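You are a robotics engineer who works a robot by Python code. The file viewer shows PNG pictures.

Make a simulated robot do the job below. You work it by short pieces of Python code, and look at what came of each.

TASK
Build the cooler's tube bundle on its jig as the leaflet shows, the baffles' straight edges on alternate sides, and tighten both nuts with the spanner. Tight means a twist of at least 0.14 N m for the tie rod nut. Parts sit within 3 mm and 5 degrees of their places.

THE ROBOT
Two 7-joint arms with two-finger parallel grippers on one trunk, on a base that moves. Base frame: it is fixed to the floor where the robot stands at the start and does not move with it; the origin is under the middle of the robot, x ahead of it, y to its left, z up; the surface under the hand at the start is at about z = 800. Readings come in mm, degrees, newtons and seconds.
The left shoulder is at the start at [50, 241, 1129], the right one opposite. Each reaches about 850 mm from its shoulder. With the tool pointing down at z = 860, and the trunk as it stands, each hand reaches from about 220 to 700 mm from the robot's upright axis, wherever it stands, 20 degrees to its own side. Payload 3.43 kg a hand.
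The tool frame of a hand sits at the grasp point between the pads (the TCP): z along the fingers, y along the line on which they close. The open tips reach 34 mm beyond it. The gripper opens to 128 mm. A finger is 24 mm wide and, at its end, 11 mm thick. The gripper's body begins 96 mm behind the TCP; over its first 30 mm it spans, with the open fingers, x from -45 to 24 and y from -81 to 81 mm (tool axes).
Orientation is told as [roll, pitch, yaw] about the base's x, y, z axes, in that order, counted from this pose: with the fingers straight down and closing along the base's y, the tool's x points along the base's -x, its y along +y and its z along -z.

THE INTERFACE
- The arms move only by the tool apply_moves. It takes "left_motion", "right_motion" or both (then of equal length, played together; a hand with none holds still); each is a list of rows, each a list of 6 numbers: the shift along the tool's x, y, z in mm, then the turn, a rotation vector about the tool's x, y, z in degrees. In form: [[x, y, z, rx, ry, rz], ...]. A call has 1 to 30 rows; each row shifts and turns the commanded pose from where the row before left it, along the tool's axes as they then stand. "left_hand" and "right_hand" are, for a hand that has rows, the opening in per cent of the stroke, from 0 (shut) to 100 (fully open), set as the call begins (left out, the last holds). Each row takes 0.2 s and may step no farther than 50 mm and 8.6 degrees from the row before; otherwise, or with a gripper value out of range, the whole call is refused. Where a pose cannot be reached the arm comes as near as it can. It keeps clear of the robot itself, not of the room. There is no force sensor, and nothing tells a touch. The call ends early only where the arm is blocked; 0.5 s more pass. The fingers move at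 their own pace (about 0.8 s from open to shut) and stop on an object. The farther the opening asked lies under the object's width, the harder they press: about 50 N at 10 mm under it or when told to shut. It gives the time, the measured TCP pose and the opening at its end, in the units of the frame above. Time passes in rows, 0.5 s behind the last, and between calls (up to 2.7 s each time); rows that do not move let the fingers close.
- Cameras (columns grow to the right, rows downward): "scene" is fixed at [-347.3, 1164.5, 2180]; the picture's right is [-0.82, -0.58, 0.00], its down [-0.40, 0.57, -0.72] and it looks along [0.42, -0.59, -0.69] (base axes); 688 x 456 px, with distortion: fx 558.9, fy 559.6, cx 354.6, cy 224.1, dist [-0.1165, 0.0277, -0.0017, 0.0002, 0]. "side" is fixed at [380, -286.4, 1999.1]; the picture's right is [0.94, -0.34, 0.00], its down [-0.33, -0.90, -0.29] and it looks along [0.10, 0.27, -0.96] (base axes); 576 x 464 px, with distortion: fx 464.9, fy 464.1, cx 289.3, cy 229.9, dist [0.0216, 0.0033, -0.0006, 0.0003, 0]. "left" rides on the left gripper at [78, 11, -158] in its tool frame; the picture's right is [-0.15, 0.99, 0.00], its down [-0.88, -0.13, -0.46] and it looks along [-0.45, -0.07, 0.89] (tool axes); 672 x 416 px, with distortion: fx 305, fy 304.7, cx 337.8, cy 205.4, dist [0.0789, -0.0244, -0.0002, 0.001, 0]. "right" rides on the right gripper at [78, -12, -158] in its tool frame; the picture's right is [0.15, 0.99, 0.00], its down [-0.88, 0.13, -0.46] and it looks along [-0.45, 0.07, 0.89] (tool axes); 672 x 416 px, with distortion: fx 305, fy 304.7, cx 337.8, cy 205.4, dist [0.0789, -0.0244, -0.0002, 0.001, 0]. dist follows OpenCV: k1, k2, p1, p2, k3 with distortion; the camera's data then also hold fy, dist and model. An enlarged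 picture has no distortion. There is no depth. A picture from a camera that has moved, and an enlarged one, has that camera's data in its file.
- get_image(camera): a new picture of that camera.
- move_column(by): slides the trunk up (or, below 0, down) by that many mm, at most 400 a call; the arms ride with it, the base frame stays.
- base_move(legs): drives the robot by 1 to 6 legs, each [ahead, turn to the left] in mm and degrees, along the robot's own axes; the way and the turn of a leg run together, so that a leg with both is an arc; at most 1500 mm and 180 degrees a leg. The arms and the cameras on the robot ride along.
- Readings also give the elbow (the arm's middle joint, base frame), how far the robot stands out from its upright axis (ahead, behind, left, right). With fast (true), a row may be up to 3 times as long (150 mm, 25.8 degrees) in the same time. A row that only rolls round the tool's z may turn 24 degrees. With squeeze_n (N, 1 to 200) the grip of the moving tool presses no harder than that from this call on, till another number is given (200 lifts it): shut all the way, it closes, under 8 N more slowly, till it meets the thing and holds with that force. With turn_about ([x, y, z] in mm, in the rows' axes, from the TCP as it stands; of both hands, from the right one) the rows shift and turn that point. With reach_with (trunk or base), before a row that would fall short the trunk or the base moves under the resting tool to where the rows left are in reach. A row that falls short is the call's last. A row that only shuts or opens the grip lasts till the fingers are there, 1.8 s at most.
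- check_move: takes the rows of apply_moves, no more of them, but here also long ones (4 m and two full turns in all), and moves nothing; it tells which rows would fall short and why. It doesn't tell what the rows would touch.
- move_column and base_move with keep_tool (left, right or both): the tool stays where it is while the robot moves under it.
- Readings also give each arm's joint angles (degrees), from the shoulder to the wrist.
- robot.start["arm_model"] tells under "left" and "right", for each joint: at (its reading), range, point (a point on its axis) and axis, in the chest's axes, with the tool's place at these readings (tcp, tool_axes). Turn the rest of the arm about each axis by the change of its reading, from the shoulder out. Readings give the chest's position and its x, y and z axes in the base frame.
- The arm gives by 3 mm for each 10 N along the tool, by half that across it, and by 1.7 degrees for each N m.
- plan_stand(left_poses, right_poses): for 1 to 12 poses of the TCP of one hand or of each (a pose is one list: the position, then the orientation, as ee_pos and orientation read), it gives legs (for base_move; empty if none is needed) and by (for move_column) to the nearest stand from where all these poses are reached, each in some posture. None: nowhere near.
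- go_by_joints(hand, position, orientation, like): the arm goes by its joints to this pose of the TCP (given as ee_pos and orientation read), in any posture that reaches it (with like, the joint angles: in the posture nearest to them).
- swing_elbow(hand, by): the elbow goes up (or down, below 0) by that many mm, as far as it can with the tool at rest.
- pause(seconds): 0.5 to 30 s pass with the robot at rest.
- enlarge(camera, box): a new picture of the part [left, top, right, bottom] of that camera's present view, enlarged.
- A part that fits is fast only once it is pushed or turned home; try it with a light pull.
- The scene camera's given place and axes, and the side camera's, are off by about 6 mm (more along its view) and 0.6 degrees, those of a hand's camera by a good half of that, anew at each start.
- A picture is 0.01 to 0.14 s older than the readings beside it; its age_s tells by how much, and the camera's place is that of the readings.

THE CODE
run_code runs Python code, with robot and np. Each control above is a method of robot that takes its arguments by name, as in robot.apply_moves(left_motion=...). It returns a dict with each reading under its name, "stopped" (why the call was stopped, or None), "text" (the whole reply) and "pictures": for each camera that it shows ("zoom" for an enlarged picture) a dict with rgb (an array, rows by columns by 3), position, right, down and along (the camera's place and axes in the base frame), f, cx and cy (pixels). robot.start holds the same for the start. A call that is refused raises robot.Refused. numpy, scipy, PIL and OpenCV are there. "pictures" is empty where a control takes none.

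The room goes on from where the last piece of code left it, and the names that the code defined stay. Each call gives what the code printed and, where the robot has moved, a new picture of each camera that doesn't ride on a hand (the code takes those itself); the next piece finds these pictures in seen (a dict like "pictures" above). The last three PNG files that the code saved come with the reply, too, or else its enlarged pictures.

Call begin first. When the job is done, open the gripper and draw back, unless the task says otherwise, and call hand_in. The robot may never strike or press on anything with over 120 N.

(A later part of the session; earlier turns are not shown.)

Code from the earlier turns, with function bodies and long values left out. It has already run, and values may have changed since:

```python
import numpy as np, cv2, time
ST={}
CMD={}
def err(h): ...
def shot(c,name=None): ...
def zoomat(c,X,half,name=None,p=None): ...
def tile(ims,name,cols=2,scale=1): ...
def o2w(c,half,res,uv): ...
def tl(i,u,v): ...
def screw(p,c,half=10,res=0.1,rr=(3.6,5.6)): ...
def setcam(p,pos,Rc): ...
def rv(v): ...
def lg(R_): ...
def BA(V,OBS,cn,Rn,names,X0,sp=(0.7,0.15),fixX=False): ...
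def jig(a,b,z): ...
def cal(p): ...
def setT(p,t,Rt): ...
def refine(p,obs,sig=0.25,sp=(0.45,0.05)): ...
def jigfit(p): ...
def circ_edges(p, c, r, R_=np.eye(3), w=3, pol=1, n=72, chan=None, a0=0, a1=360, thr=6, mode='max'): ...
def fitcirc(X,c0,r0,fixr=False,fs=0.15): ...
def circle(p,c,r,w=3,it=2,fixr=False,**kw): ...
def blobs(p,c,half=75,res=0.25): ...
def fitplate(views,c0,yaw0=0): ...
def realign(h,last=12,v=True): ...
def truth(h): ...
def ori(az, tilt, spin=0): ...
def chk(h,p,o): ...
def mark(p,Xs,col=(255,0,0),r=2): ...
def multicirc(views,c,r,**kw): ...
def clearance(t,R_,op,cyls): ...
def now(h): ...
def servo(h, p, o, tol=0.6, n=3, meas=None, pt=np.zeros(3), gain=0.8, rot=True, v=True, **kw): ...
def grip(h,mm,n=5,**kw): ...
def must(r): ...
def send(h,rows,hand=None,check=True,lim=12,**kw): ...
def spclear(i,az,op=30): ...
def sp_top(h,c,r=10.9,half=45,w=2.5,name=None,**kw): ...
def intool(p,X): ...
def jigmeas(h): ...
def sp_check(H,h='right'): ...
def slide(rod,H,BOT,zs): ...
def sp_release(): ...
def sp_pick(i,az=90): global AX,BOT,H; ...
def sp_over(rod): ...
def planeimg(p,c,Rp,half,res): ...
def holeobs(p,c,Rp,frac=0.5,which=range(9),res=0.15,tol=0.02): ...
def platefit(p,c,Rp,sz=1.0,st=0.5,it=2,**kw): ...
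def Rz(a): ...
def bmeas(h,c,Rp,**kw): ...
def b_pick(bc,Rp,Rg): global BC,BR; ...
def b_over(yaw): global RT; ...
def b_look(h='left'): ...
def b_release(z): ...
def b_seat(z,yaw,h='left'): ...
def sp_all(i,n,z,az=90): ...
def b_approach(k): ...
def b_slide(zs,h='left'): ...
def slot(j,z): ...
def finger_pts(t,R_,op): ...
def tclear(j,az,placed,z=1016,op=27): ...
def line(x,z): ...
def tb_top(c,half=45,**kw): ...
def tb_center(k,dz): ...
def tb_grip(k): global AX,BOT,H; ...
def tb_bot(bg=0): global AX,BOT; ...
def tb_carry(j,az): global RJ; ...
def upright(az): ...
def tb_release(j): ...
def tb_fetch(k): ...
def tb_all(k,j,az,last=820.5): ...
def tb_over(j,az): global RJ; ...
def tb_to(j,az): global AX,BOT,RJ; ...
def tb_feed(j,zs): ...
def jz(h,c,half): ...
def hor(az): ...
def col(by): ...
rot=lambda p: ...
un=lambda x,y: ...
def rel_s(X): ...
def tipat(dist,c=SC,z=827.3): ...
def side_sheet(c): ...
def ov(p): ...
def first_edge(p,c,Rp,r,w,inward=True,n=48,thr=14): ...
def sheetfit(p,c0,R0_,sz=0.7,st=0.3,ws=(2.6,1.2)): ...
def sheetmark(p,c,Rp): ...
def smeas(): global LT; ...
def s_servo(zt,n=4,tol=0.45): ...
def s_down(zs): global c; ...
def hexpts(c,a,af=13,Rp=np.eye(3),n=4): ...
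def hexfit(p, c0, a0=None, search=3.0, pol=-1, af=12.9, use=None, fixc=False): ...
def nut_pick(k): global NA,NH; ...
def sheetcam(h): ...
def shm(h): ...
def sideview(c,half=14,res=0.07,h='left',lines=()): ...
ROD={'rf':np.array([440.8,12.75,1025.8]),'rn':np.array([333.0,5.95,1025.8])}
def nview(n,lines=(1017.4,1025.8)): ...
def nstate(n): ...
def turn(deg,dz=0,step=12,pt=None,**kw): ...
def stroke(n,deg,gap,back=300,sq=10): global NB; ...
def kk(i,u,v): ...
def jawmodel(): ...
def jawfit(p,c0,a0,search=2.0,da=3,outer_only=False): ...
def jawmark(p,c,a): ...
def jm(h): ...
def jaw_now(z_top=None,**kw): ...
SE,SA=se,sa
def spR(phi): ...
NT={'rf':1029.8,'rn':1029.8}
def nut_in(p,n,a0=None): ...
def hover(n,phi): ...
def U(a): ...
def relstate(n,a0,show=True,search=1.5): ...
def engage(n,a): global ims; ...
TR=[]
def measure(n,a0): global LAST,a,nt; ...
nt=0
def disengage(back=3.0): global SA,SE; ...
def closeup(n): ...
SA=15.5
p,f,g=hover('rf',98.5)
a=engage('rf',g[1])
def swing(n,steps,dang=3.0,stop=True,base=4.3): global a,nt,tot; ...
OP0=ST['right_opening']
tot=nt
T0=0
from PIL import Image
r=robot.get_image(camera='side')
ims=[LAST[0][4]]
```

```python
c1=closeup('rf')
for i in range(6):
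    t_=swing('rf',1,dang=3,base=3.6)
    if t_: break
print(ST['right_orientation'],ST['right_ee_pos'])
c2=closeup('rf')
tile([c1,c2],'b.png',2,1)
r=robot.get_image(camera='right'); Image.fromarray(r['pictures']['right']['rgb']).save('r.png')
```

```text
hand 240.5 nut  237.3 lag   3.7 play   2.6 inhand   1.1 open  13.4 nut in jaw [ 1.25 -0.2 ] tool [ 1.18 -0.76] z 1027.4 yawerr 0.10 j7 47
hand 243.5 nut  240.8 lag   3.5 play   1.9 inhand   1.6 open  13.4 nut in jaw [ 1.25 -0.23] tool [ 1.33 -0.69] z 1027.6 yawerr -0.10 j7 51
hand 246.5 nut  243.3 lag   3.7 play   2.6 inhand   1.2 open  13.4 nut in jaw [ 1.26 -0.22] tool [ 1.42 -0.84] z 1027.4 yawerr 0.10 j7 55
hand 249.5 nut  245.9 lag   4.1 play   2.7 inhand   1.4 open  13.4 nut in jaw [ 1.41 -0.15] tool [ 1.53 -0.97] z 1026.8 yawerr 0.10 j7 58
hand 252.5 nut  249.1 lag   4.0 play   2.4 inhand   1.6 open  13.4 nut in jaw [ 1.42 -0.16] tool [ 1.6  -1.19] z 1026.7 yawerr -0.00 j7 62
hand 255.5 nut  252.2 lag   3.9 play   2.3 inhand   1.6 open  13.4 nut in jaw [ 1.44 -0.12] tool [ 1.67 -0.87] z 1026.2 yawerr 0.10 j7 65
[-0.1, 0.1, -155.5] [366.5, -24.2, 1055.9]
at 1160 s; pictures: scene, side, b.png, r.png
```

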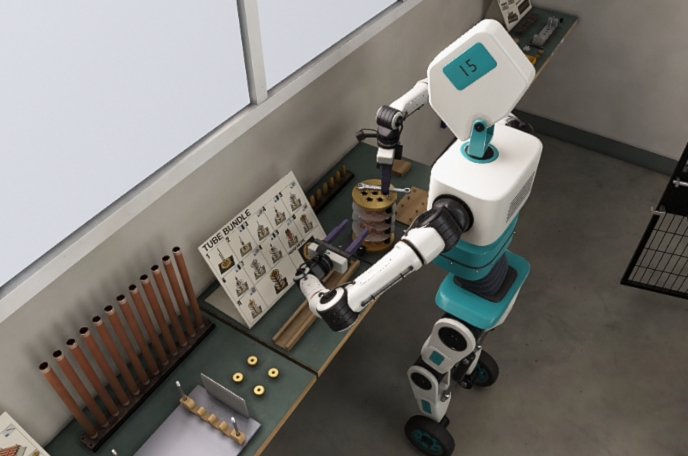

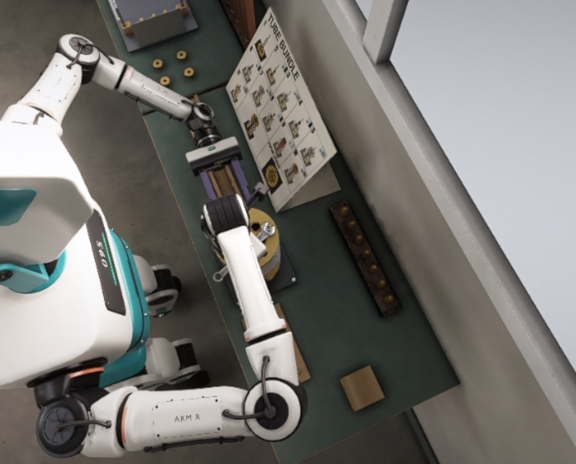

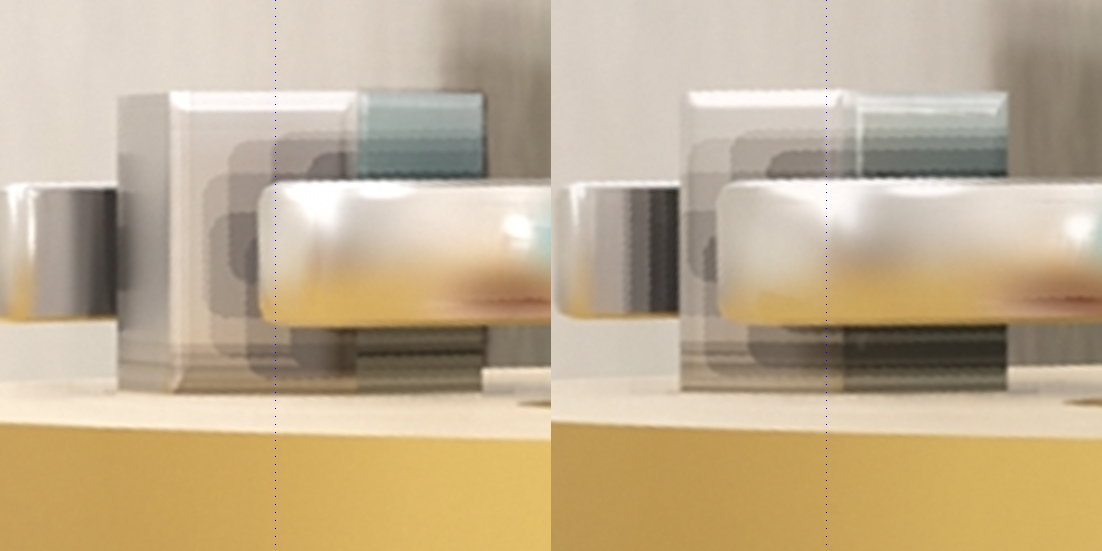

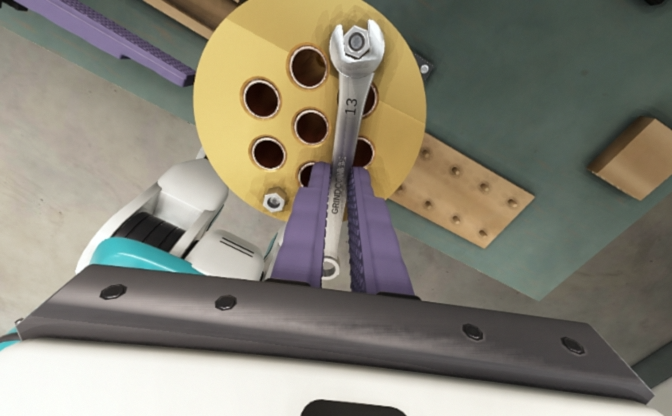

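```python
grip('right',0,n=5,squeeze_n=1.0)
measure('rf',a)
for i in range(3):
    t_=swing('rf',1,dang=2,base=4.0)
    if t_: break
print(ST['right_orientation'],ST['right_ee_pos'])
tile([closeup('rf'),closeup('rn')],'b.png',2,1)
p=zoomat('left',[400,10,1017],70); Image.fromarray(p['rgb']).save('a.png')
```

```text
right opening 13.4
hand 255.5 nut  252.5 lag   3.5 play   1.8 inhand   1.7 open  13.4 nut in jaw [ 1.43 -0.12] tool [ 1.69 -0.64] z 1026.1 yawerr 0.10 j7 65
hand 257.5 nut  254.4 lag   3.6 play   3.7 inhand  -0.1 open  13.2 nut in jaw [1.41 0.  ] tool [ 1.67 -0.73] z 1026.4 yawerr 0.20 j7 68
hand 259.5 nut  256.7 lag   3.5 play   3.7 inhand  -0.1 open  13.2 nut in jaw [ 1.41 -0.  ] tool [ 1.51 -0.64] z 1026.1 yawerr -0.00 j7 70
hand 261.5 nut  258.6 lag   3.4 play   3.5 inhand  -0.1 open  13.2 nut in jaw [ 1.41 -0.  ] tool [ 1.43 -0.67] z 1026.4 yawerr 0.20 j7 72
[0.1, -0.2, -161.4] [362.9, -16.6, 1054.9]
at 1164 s; pictures: scene, side, b.png, a.png
```

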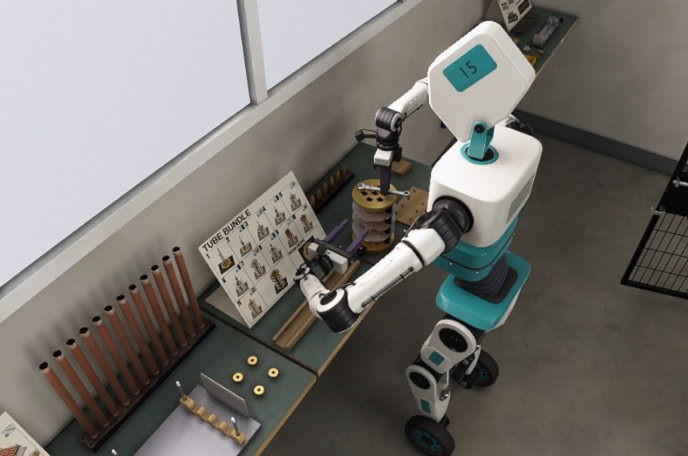

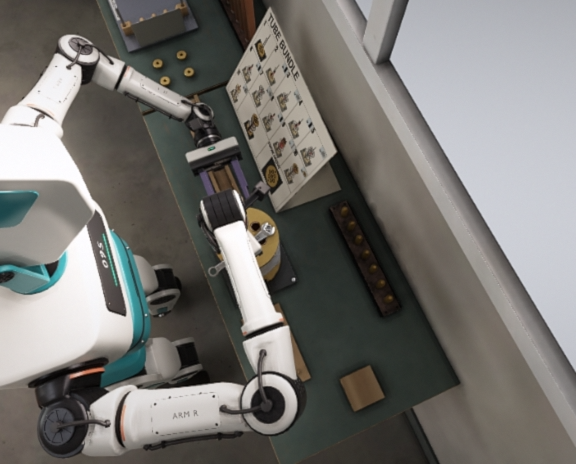

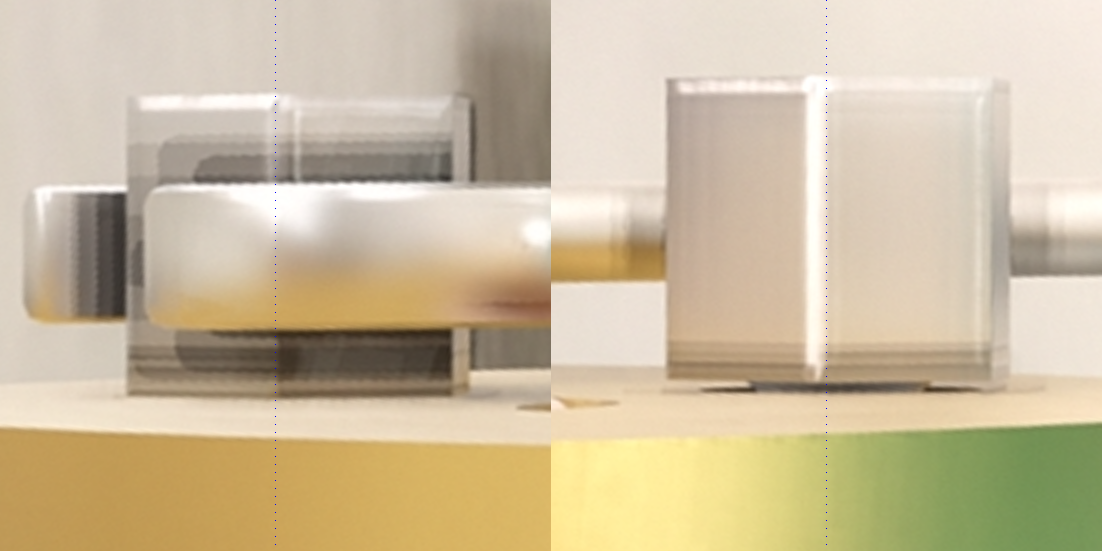

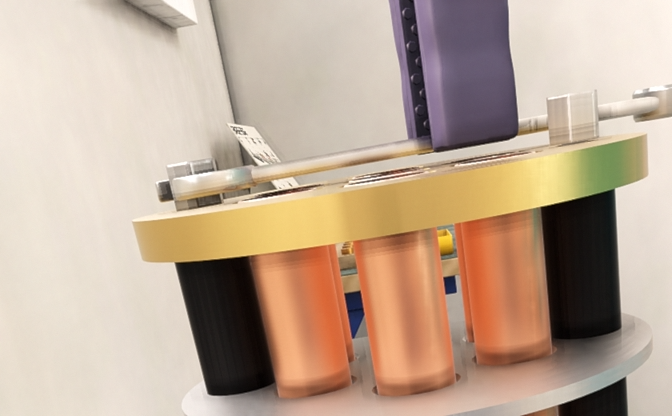

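```python
r=robot.get_image(camera='left'); print(r['pictures']['left']['position'])
ims=[]
for c in ([415,40,1017],[385,42,1017],[356,30,1017],[440,13,1000],[333,6,1000],[440,13,964]):
    p=zoomat('left',c,25); ims.append(p['rgb'])
tile(ims,'a.png',2,1)
```

```text
[ 367.8  297.8 1023.7]
at 1164 s; pictures: a.png
```

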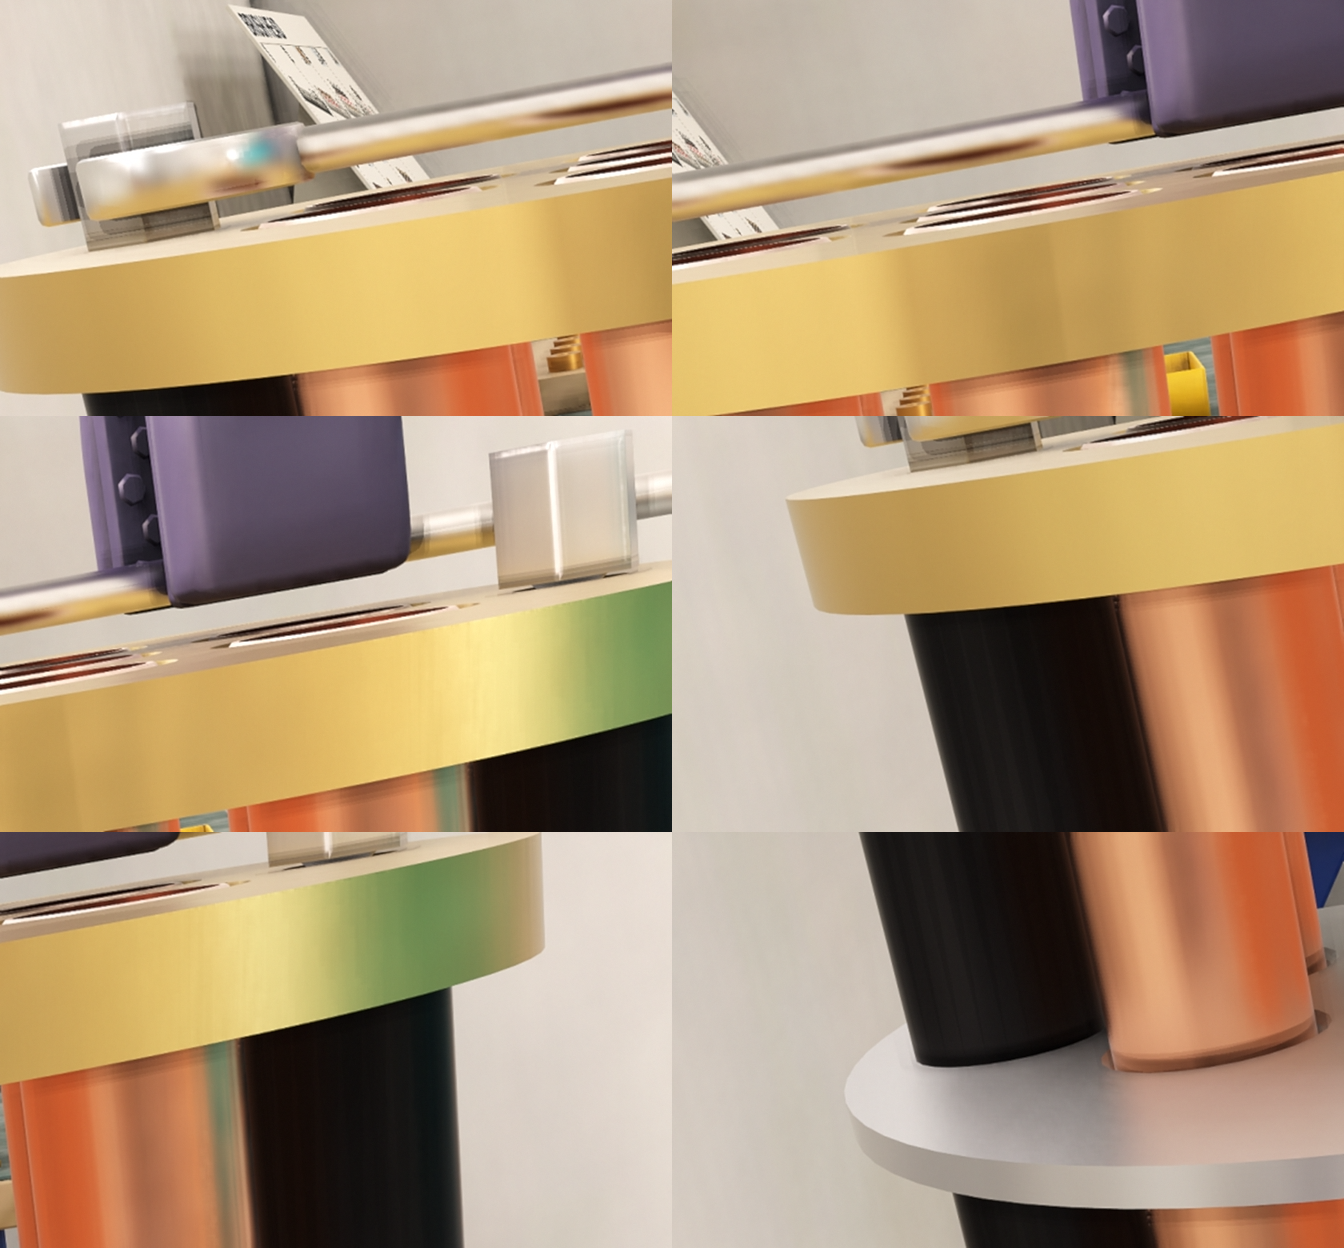

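```python
for t in TR: print('%s %6.1f %6.1f lag %4.1f play %4.1f inhand %4.1f open %4.1f'%tuple(t))
```

```text
rf    0.0    0.1 lag -0.5 play -0.7 inhand  0.2 open 13.3
rf    3.0    1.5 lag  1.4 play  1.1 inhand  0.3 open 13.3
rf    6.0    3.8 lag  1.8 play  1.4 inhand  0.3 open 13.3
rf    9.0    6.9 lag  1.6 play  1.2 inhand  0.4 open 13.3
rf   12.0    9.3 lag  2.1 play  1.5 inhand  0.6 open 13.3
rf   15.0   13.2 lag  1.5 play  1.1 inhand  0.4 open 13.3
rf   18.0   15.7 lag  1.8 play  1.5 inhand  0.3 open 13.3
rf   21.0   18.8 lag  1.8 play  1.3 inhand  0.5 open 13.3
rf   24.0   21.1 lag  2.3 play  1.9 inhand  0.4 open 13.3
rf   27.0   24.3 lag  2.3 play  1.8 inhand  0.5 open 13.3
rf   30.0   26.1 lag  3.6 play  3.2 inhand  0.4 open 13.3
rf   33.0   29.1 lag  3.4 play  3.1 inhand  0.3 open 13.3
rf   36.0   32.1 lag  3.5 play  3.4 inhand  0.1 open 13.3
rf   39.0   35.5 lag  3.0 play  3.7 inhand -0.7 open 13.3
rf   42.0   37.9 lag  3.5 play  3.3 inhand  0.2 open 13.3
rf   45.0   41.4 lag  3.4 play  3.5 inhand -0.1 open 13.3
rf   48.0   43.9 lag  3.6 play  3.7 inhand -0.1 open 13.3
rf   51.0   47.0 lag  3.7 play  3.6 inhand  0.0 open 13.3
rf   54.0   49.4 lag  3.9 play  3.7 inhand  0.2 open 13.3
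rf   57.0   52.5 lag  3.9 play  3.5 inhand  0.4 open 13.3
rf   60.0   55.6 lag  3.9 play  3.6 inhand  0.3 open 13.3
rf   63.0   59.2 lag  3.5 play  3.6 inhand -0.0 open 13.3
rf   66.0   62.0 lag  3.7 play  4.0 inhand -0.3 open 13.3
rf   69.0   64.3 lag  4.1 play  3.8 inhand  0.3 open 13.3
rf   72.0   68.2 lag  3.5 play  3.3 inhand  0.3 open 13.3
rf   75.0   70.9 lag  3.5 play  3.3 inhand  0.3 open 13.3
rf   78.0   74.2 lag  3.4 play  3.9 inhand -0.5 open 13.3
rf   81.0   76.8 lag  3.7 play  3.7 inhand  0.0 open 13.3
rf   84.0   80.0 lag  3.6 play  3.9 inhand -0.3 open 13.3
rf   87.0   82.9 lag  3.6 play  3.9 inhand -0.3 open 13.3
rf   90.0   85.9 lag  3.5 play  3.9 inhand -0.4 open 13.3
rf   93.0   88.6 lag  3.8 play  4.2 inhand -0.3 open 13.3
rf   96.0   92.1 lag  3.5 play  3.7 inhand -0.2 open 13.3
rf   99.0   95.0 lag  3.7 play  3.8 inhand -0.1 open 13.3
rf  102.0   97.9 lag  3.6 play  3.4 inhand  0.2 open 13.3
rf  105.0  100.4 lag  4.0 play  3.7 inhand  0.3 open 13.3
rf  108.0  103.9 lag  3.8 play  3.5 inhand  0.3 open 13.3
rf  111.0  106.9 lag  3.5 play  3.4 inhand  0.1 open 13.3
rf  114.0  110.1 lag  3.6 play  3.1 inhand  0.5 open 13.3
rf  117.0  112.7 lag  3.7 play  3.2 inhand  0.5 open 13.3
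rf  120.0  115.8 lag  3.8 play  3.3 inhand  0.5 open 13.3
rf  123.0  118.8 lag  3.6 play  3.5 inhand  0.2 open 13.3
rf  126.0  122.0 lag  3.6 play  2.8 inhand  0.8 open 13.3
rf  129.0  124.9 lag  3.6 play  2.3 inhand  1.3 open 13.3
rf  132.0  127.9 lag  3.6 play  2.0 inhand  1.6 open 13.3
rf  135.0  130.9 lag  3.7 play  3.0 inhand  0.7 open 13.3
rf  138.0  133.7 lag  3.7 play  3.3 inhand  0.3 open 13.3
rf  141.0  137.3 lag  3.5 play  2.2 inhand  1.3 open 13.3
rf  144.0  139.9 lag  3.7 play  1.9 inhand  1.8 open 13.3
rf  147.0  143.1 lag  3.4 play  2.3 inhand  1.1 open 13.3
rf  150.0  145.8 lag  3.7 play  2.2 inhand  1.5 open 13.3
rf  153.0  149.2 lag  3.5 play  4.2 inhand -0.7 open 13.3
rf  156.0  151.9 lag  3.6 play  3.3 inhand  0.3 open 13.3
rf  159.0  155.1 lag  3.4 play  2.5 inhand  0.9 open 13.3
rf  162.0  158.0 lag  3.5 play  1.9 inhand  1.6 open 13.3
rf  165.0  160.9 lag  3.7 play  2.1 inhand  1.5 open 13.3
rf  168.0  163.7 lag  3.7 play  2.5 inhand  1.3 open 13.3
rf  171.0  166.5 lag  4.0 play  3.1 inhand  0.9 open 13.3
rf  174.0  169.9 lag  3.7 play  2.7 inhand  1.0 open 13.3
rf  177.0  172.9 lag  3.6 play  3.5 inhand  0.1 open 13.3
rf  180.0  175.9 lag  3.7 play  3.6 inhand  0.2 open 13.3
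rf  183.0  178.8 lag  3.6 play  3.3 inhand  0.3 open 13.3
rf  186.0  181.7 lag  3.9 play  3.5 inhand  0.4 open 13.3
rf  189.0  185.0 lag  3.9 play  3.7 inhand  0.1 open 13.3
rf  192.0  188.3 lag  3.4 play  3.4 inhand  0.1 open 13.3
rf  192.0  188.1 lag  3.6 play  3.8 inhand -0.2 open 13.4
rf  195.0  191.6 lag  3.2 play  3.1 inhand  0.1 open 13.4
rf  198.0  194.4 lag  3.2 play  3.2 inhand  0.0 open 13.4
rf  201.0  197.5 lag  3.3 play  3.1 inhand  0.1 open 13.4
rf  197.5  197.6 lag  0.7 play  1.3 inhand -0.6 open 13.2
rf  199.5  197.6 lag  2.4 play  2.5 inhand -0.0 open 13.2
rf  201.5  199.5 lag  2.5 play  2.5 inhand  0.0 open 13.2
rf  203.5  201.4 lag  2.5 play  1.9 inhand  0.5 open 13.2
rf  205.5  203.0 lag  3.2 play  2.9 inhand  0.3 open 13.4
rf  207.5  205.1 lag  2.9 play  2.4 inhand  0.4 open 13.4
rf  210.5  208.1 lag  2.9 play  2.4 inhand  0.4 open 13.3
rf  213.5  211.2 lag  2.9 play  2.5 inhand  0.4 open 13.4
rf  216.5  213.9 lag  3.2 play  2.6 inhand  0.7 open 13.4
rf  219.5  217.1 lag  3.2 play  2.8 inhand  0.3 open 13.4
rf  222.5  219.9 lag  3.1 play  2.5 inhand  0.6 open 13.4
rf  225.5  223.5 lag  2.9 play  2.3 inhand  0.6 open 13.4
rf  228.5  226.3 lag  2.7 play  2.3 inhand  0.5 open 13.4
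rf  231.5  228.5 lag  3.8 play  3.0 inhand  0.8 open 13.4
rf  234.5  231.0 lag  4.1 play  3.0 inhand  1.1 open 13.4
rf  237.5  234.3 lag  3.8 play  2.3 inhand  1.5 open 13.4
rf  240.5  237.3 lag  3.7 play  2.6 inhand  1.1 open 13.4
rf  243.5  240.8 lag  3.5 play  1.9 inhand  1.6 open 13.4
rf  246.5  243.3 lag  3.7 play  2.6 inhand  1.2 open 13.4
rf  249.5  245.9 lag  4.1 play  2.7 inhand  1.4 open 13.4
rf  252.5  249.1 lag  4.0 play  2.4 inhand  1.6 open 13.4
rf  255.5  252.2 lag  3.9 play  2.3 inhand  1.6 open 13.4
rf  255.5  252.5 lag  3.5 play  1.8 inhand  1.7 open 13.4
rf  257.5  254.4 lag  3.6 play  3.7 inhand -0.1 open 13.2
rf  259.5  256.7 lag  3.5 play  3.7 inhand -0.1 open 13.2
rf  261.5  258.6 lag  3.4 play  3.5 inhand -0.1 open 13.2
at 1164 s; pictures: none, as the robot has not moved
```

```python
def band():
    out=[]
    for x in (345,365,385,405,425,445):
        im=sideview(np.array([x,25.,1017.4]),half=10.5,res=0.04); n=im.shape[0]//2
        out.append(im[n-110:n+110])
    return out
B0=band(); tile(B0,'a.png',2,1)
disengage(); print(SE,SA); SA=15.5
```

```text
right opening 12.8
in hand [ 0.22 -0.19  0.  ] 0.3934344521591697 3.79 12.8
[80.27 -2.91 28.59] 15.89343445215917
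at 1169 s; pictures: scene, side, a.png
```

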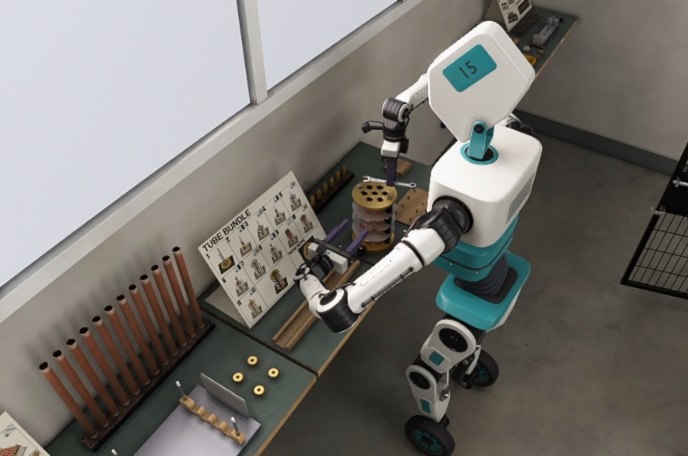

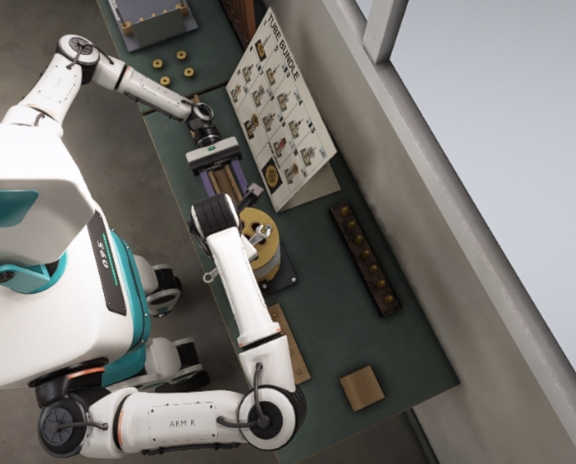

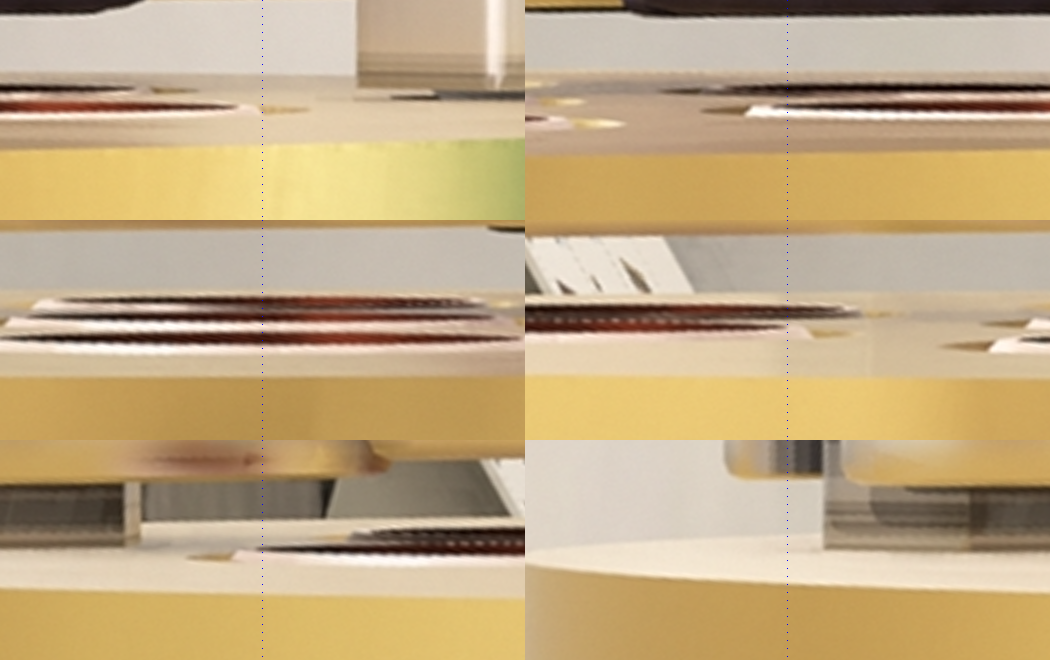

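```python
ims=[]
p,f,g=hover('rn',136)
print(ST['right_joint angles'])
Image.fromarray(p['rgb']).save('a.png')
tile([closeup('rf'),closeup('rn')],'b.png',2,1)
```

```text
right cmd [ 376.24  -61.74 1083.59] [  0.    0.  -59.5] err [ 0.16 -1.86 -0.99] [ 0.05 -0.09 -0.2 ] open 12.8 q [ 97  25 -79 110 -79 101 -34]
jaw (array([ 336.16,    4.28, 1039.78]), np.float64(135.54909115278315), np.float64(4.32)) [0.   0.02 0.  ] -0.2178493685873093 nut [  -0.69    0.54 1029.8 ] (np.float64(46.39494000302979), np.float64(3.57))
[95.3, 25.7, -80.0, 110.1, -81.3, 99.8, -34.7]
at 1174 s; pictures: scene, side, a.png, b.png
```

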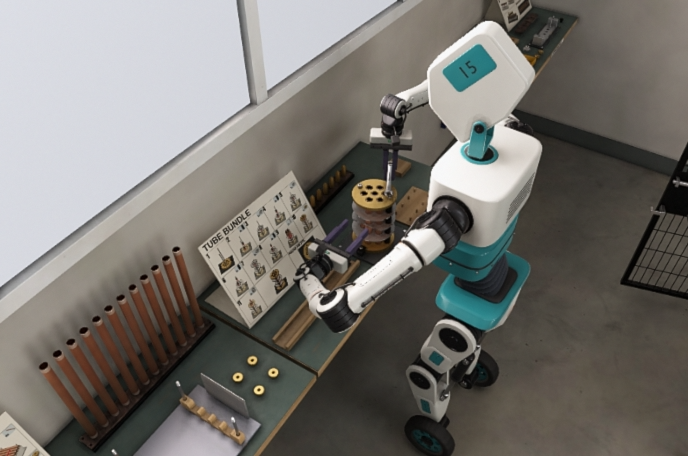

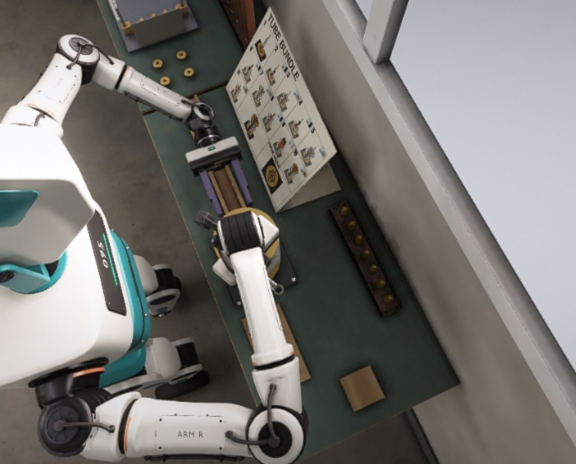

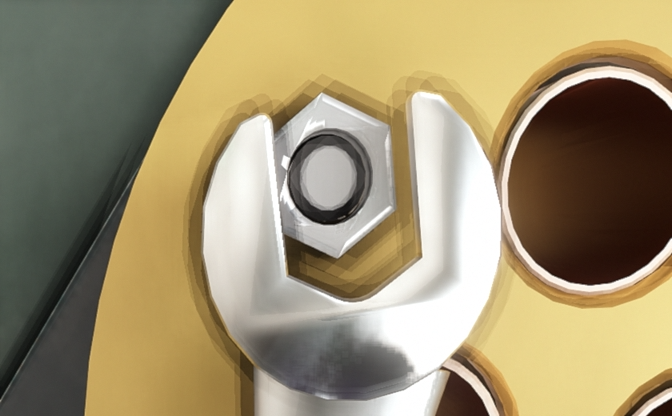

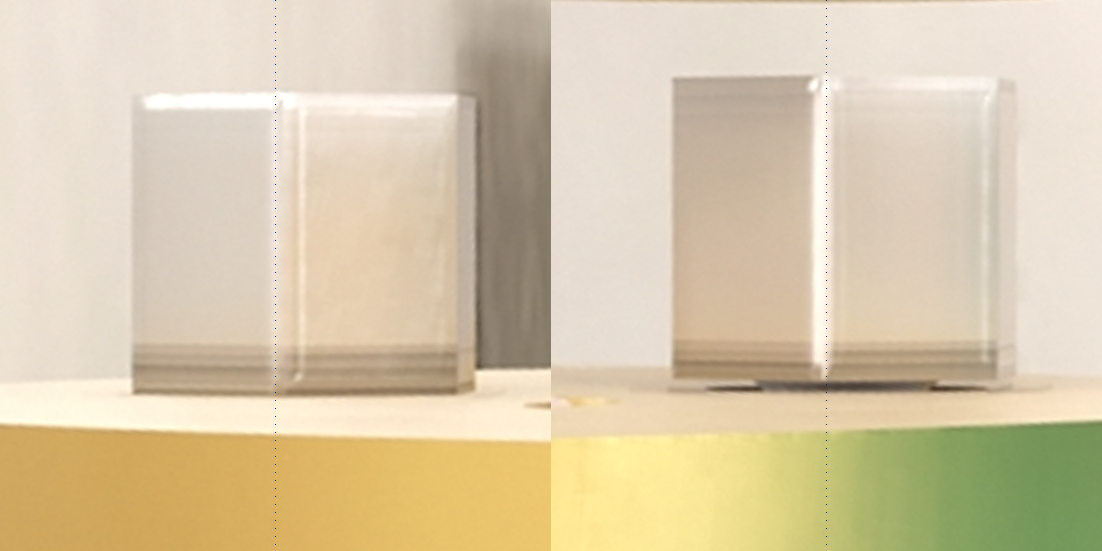

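```python
from scipy.ndimage import gaussian_filter1d
def edge_row(im,cols,r0,r1,ch=None):
    g=im[:,cols[0]:cols[1]].astype(float).mean(1)
    d=np.linalg.norm(gaussian_filter1d(g,1.5,axis=0,order=1),axis=1)
    i=r0+np.argmax(d[r0:r1]); y0,y1,y2=d[i-1:i+2]
    return i+0.5*(y0-y2)/(y0-2*y1+y2)
def first_edge(im,cols,r0,r1,th=2.0):
    g=im[:,cols[0]:cols[1]].astype(float).mean(1)
    d=np.linalg.norm(gaussian_filter1d(g,1.5,axis=0,order=1),axis=1)
    for i in range(r0,r1):
        if d[i]>th and d[i]>=d[i-1] and d[i]>=d[i+1]:
            y0,y1,y2=d[i-1:i+2]; return i+0.5*(y0-y2)/(y0-2*y1+y2)
    return np.nan
HL=[]
def heights(tag=''):
    A=closeup('rf'); B=closeup('rn')
    tf=np.nanmedian([first_edge(A,(c,c+25),60,150) for c in (170,205,240,300,335,370)])
    tn=np.nanmedian([first_edge(B,(c,c+25),60,150) for c in (170,205,240,300,335,370)])
    sf=edge_row(A,(280,320),415,470); sn=edge_row(B,(280,320),415,470)
    z=lambda r:1022-(r-275)*0.04
    print(tag,'nut tops far %.2f near %.2f (diff %.2f) rim far %.2f near %.2f (diff %.2f)  nut-rim far %.2f near %.2f'%(z(tf),z(tn),z(tn)-z(tf),z(sf),z(sn),z(sn)-z(sf),z(tf)-z(sf),z(tn)-z(sn)))
    HL.append((tag,tf,tn,sf,sn)); return A,B
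heights('rf258 rn0')
ims=[]; a=engage('rn',g[1])
tile(ims,'a.png',3,0.6) if not isinstance(ims[0],dict) else tile([i['rgb'] for i in ims],'a.png',3,0.6)
```

```text
rf258 rn0 nut tops far 1029.27 near 1029.96 (diff 0.70) rim far 1015.61 near 1015.82 (diff 0.21)  nut-rim far 13.65 near 14.14
nut in jaw [4.3  1.13] dang 0.74 nut ang 46.25 head z 1039.8 in-hand [0.   0.02] -0.26 open 12.8 q 4.33 3.59
nut in jaw [17.39  0.21] dang -0.57 nut ang 46.06 head z 1026.3 in-hand [-0.01  0.04] -0.18 open 12.8 q 4.56 2.37
nut in jaw [17.55  0.18] dang -0.63 nut ang 46.03 head z 1026.4 in-hand [-0.01  0.04] -0.15 open 12.8 q 4.55 2.36
nut in jaw [14.95 -0.9 ] dang 0.57 nut ang 47.36 head z 1027.3 in-hand [0.01 0.03] 0.02 open 12.8 q 4.49 3.07
nut in jaw [8.52 0.08] dang -1.02 nut ang 46.0 head z 1027.9 in-hand [0.   0.02] 0.15 open 12.8 q 4.49 4.81
nut in jaw [6.32 0.13] dang 0.04 nut ang 46.44 head z 1026.8 in-hand [-0.03  0.02] -0.51 open 12.8 q 4.44 4.75
nut in jaw [1.54 0.11] dang -0.24 nut ang 46.38 head z 1025.7 in-hand [-0.12  0.06] -0.3 open 12.8 q 4.1 5.01
nut in jaw [ 0.8  -0.01] dang -0.0 nut ang 46.46 head z 1025.5 in-hand [0.08 0.01] -0.2 open 12.8 q 3.76 5.26
at 1183 s; pictures: scene, side, a.png
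```

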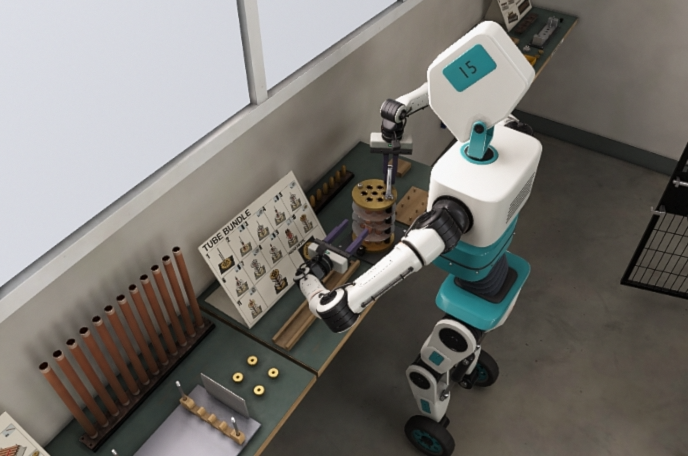

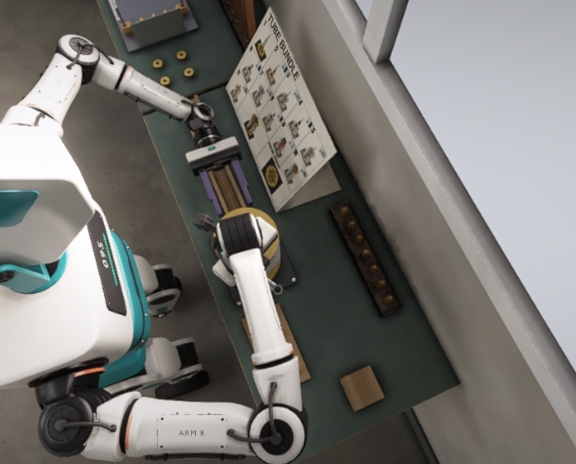

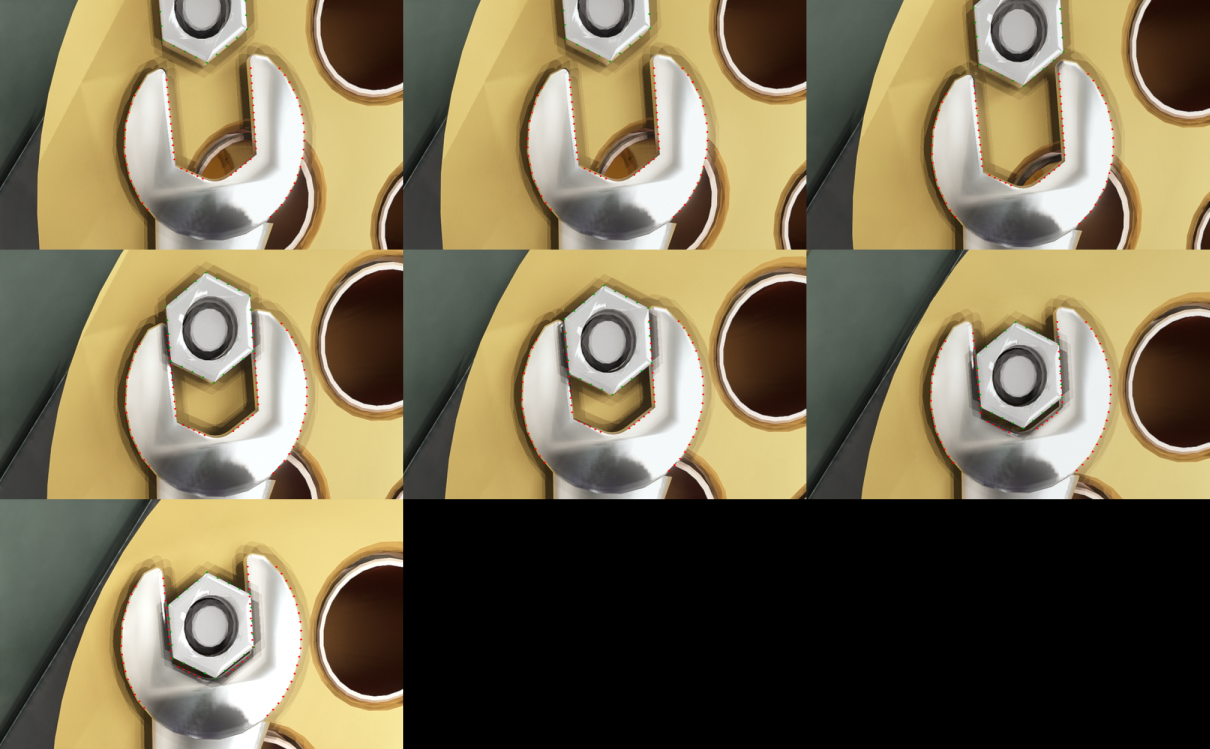

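```python
RF_NT=nt
grip('right',0,n=5,squeeze_n=2.0); OP0=ST['right_opening']; nt=0; tot=0; T0=0
measure('rn',a)
swing('rn',21,dang=4,base=4.3)
print(ST['right_orientation'],ST['right_ee_pos'],ST['right_joint angles'])
A,B=heights('rf258 rn%d'%nt); tile([A,B],'b.png',2,1)
r=robot.get_image(camera='right'); Image.fromarray(r['pictures']['right']['rgb']).save('r.png')
```

```text
right opening 13.2
hand   0.0 nut    0.4 lag  -0.5 play  -0.0 inhand  -0.5 open  13.2 nut in jaw [1.  0.1] tool [ 0.81 -0.23] z 1025.5 yawerr -0.14 j7 -35
hand   4.0 nut    2.0 lag   1.9 play   2.3 inhand  -0.4 open  13.2 nut in jaw [ 1.03 -0.  ] tool [ 0.8  -0.14] z 1026.7 yawerr -0.14 j7 -30
hand   8.0 nut    5.7 lag   2.1 play   2.4 inhand  -0.3 open  13.2 nut in jaw [ 1.03 -0.03] tool [ 0.8  -0.27] z 1027.4 yawerr -0.04 j7 -26
hand  12.0 nut    9.5 lag   2.1 play   2.4 inhand  -0.3 open  13.2 nut in jaw [ 1.01 -0.06] tool [ 0.82 -0.1 ] z 1027.6 yawerr 0.16 j7 -21
hand  16.0 nut   13.5 lag   2.3 play   2.6 inhand  -0.3 open  13.2 nut in jaw [ 0.76 -0.03] tool [ 0.74 -0.27] z 1026.7 yawerr -0.04 j7 -16
hand  20.0 nut   17.4 lag   2.1 play   2.3 inhand  -0.2 open  13.2 nut in jaw [ 0.76 -0.07] tool [ 0.68 -0.1 ] z 1027.3 yawerr 0.26 j7 -11
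hand  24.0 nut   21.5 lag   2.0 play   2.4 inhand  -0.4 open  13.2 nut in jaw [ 0.95 -0.04] tool [ 0.66 -0.2 ] z 1027.4 yawerr 0.26 j7 -7
hand  28.0 nut   26.0 lag   1.9 play   2.5 inhand  -0.5 open  13.2 nut in jaw [ 0.99 -0.03] tool [ 0.71 -0.16] z 1027.0 yawerr -0.34 j7 -1
hand  32.0 nut   29.7 lag   2.0 play   2.4 inhand  -0.4 open  13.2 nut in jaw [ 1.05 -0.01] tool [ 0.75 -0.08] z 1026.1 yawerr 0.06 j7 4
hand  36.0 nut   33.0 lag   2.5 play   2.6 inhand  -0.0 open  13.2 nut in jaw [ 1.5  -0.13] tool [ 1.35 -0.22] z 1027.5 yawerr 0.26 j7 8
hand  40.0 nut   35.8 lag   3.8 play   3.5 inhand   0.4 open  13.2 nut in jaw [ 1.47 -0.09] tool [ 1.15 -0.6 ] z 1026.8 yawerr 0.06 j7 14
hand  44.0 nut   39.9 lag   3.8 play   3.5 inhand   0.3 open  13.2 nut in jaw [ 1.55 -0.07] tool [ 1.29 -0.74] z 1026.6 yawerr -0.04 j7 19
hand  48.0 nut   44.0 lag   3.6 play   3.6 inhand   0.0 open  13.2 nut in jaw [ 1.7  -0.08] tool [ 1.43 -0.53] z 1026.8 yawerr 0.06 j7 24
hand  52.0 nut   47.8 lag   3.9 play   3.6 inhand   0.4 open  13.4 nut in jaw [ 1.45 -0.05] tool [ 1.14 -0.97] z 1026.2 yawerr -0.04 j7 29
hand  56.0 nut   52.2 lag   3.6 play   3.7 inhand  -0.1 open  13.2 nut in jaw [ 1.22 -0.08] tool [ 0.76 -0.41] z 1026.7 yawerr -0.14 j7 35
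hand  60.0 nut   56.1 lag   3.4 play   3.5 inhand  -0.1 open  13.2 nut in jaw [ 1.25 -0.06] tool [ 0.78 -0.16] z 1026.6 yawerr 0.16 j7 40
hand  64.0 nut   60.3 lag   3.3 play   3.6 inhand  -0.3 open  13.2 nut in jaw [ 1.3  -0.08] tool [ 0.92 -0.06] z 1026.4 yawerr 0.16 j7 45
hand  68.0 nut   64.6 lag   3.0 play   3.2 inhand  -0.2 open  13.2 nut in jaw [ 1.4  -0.07] tool [ 1.14 -0.25] z 1026.4 yawerr 0.16 j7 50
hand  72.0 nut   67.9 lag   3.7 play   3.4 inhand   0.3 open  13.2 nut in jaw [ 2.23 -0.06] tool [ 2.05 -1.26] z 1026.9 yawerr 0.06 j7 55
hand  76.0 nut   72.0 lag   3.9 play   3.4 inhand   0.5 open  13.2 nut in jaw [ 2.32 -0.07] tool [ 2.18 -1.06] z 1027.1 yawerr -0.14 j7 61
hand  80.0 nut   76.9 lag   3.0 play   2.8 inhand   0.1 open  13.2 nut in jaw [ 1.67 -0.04] tool [ 1.57 -0.16] z 1027.0 yawerr -0.14 j7 66
hand  84.0 nut   80.4 lag   3.4 play   3.7 inhand  -0.3 open  13.2 nut in jaw [ 1.19 -0.06] tool [ 0.81 -0.09] z 1026.6 yawerr -0.04 j7 70
[0.0, -0.2, -142.8] [269.3, -46.2, 1055.7] [99.8, 21.5, -84.0, 128.3, -76.8, 92.0, 70.3]
rf258 rn80 nut tops far 1029.24 near 1029.37 (diff 0.13) rim far 1015.58 near 1015.75 (diff 0.18)  nut-rim far 13.66 near 13.62
at 1201 s; pictures: scene, side, b.png, r.png
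```

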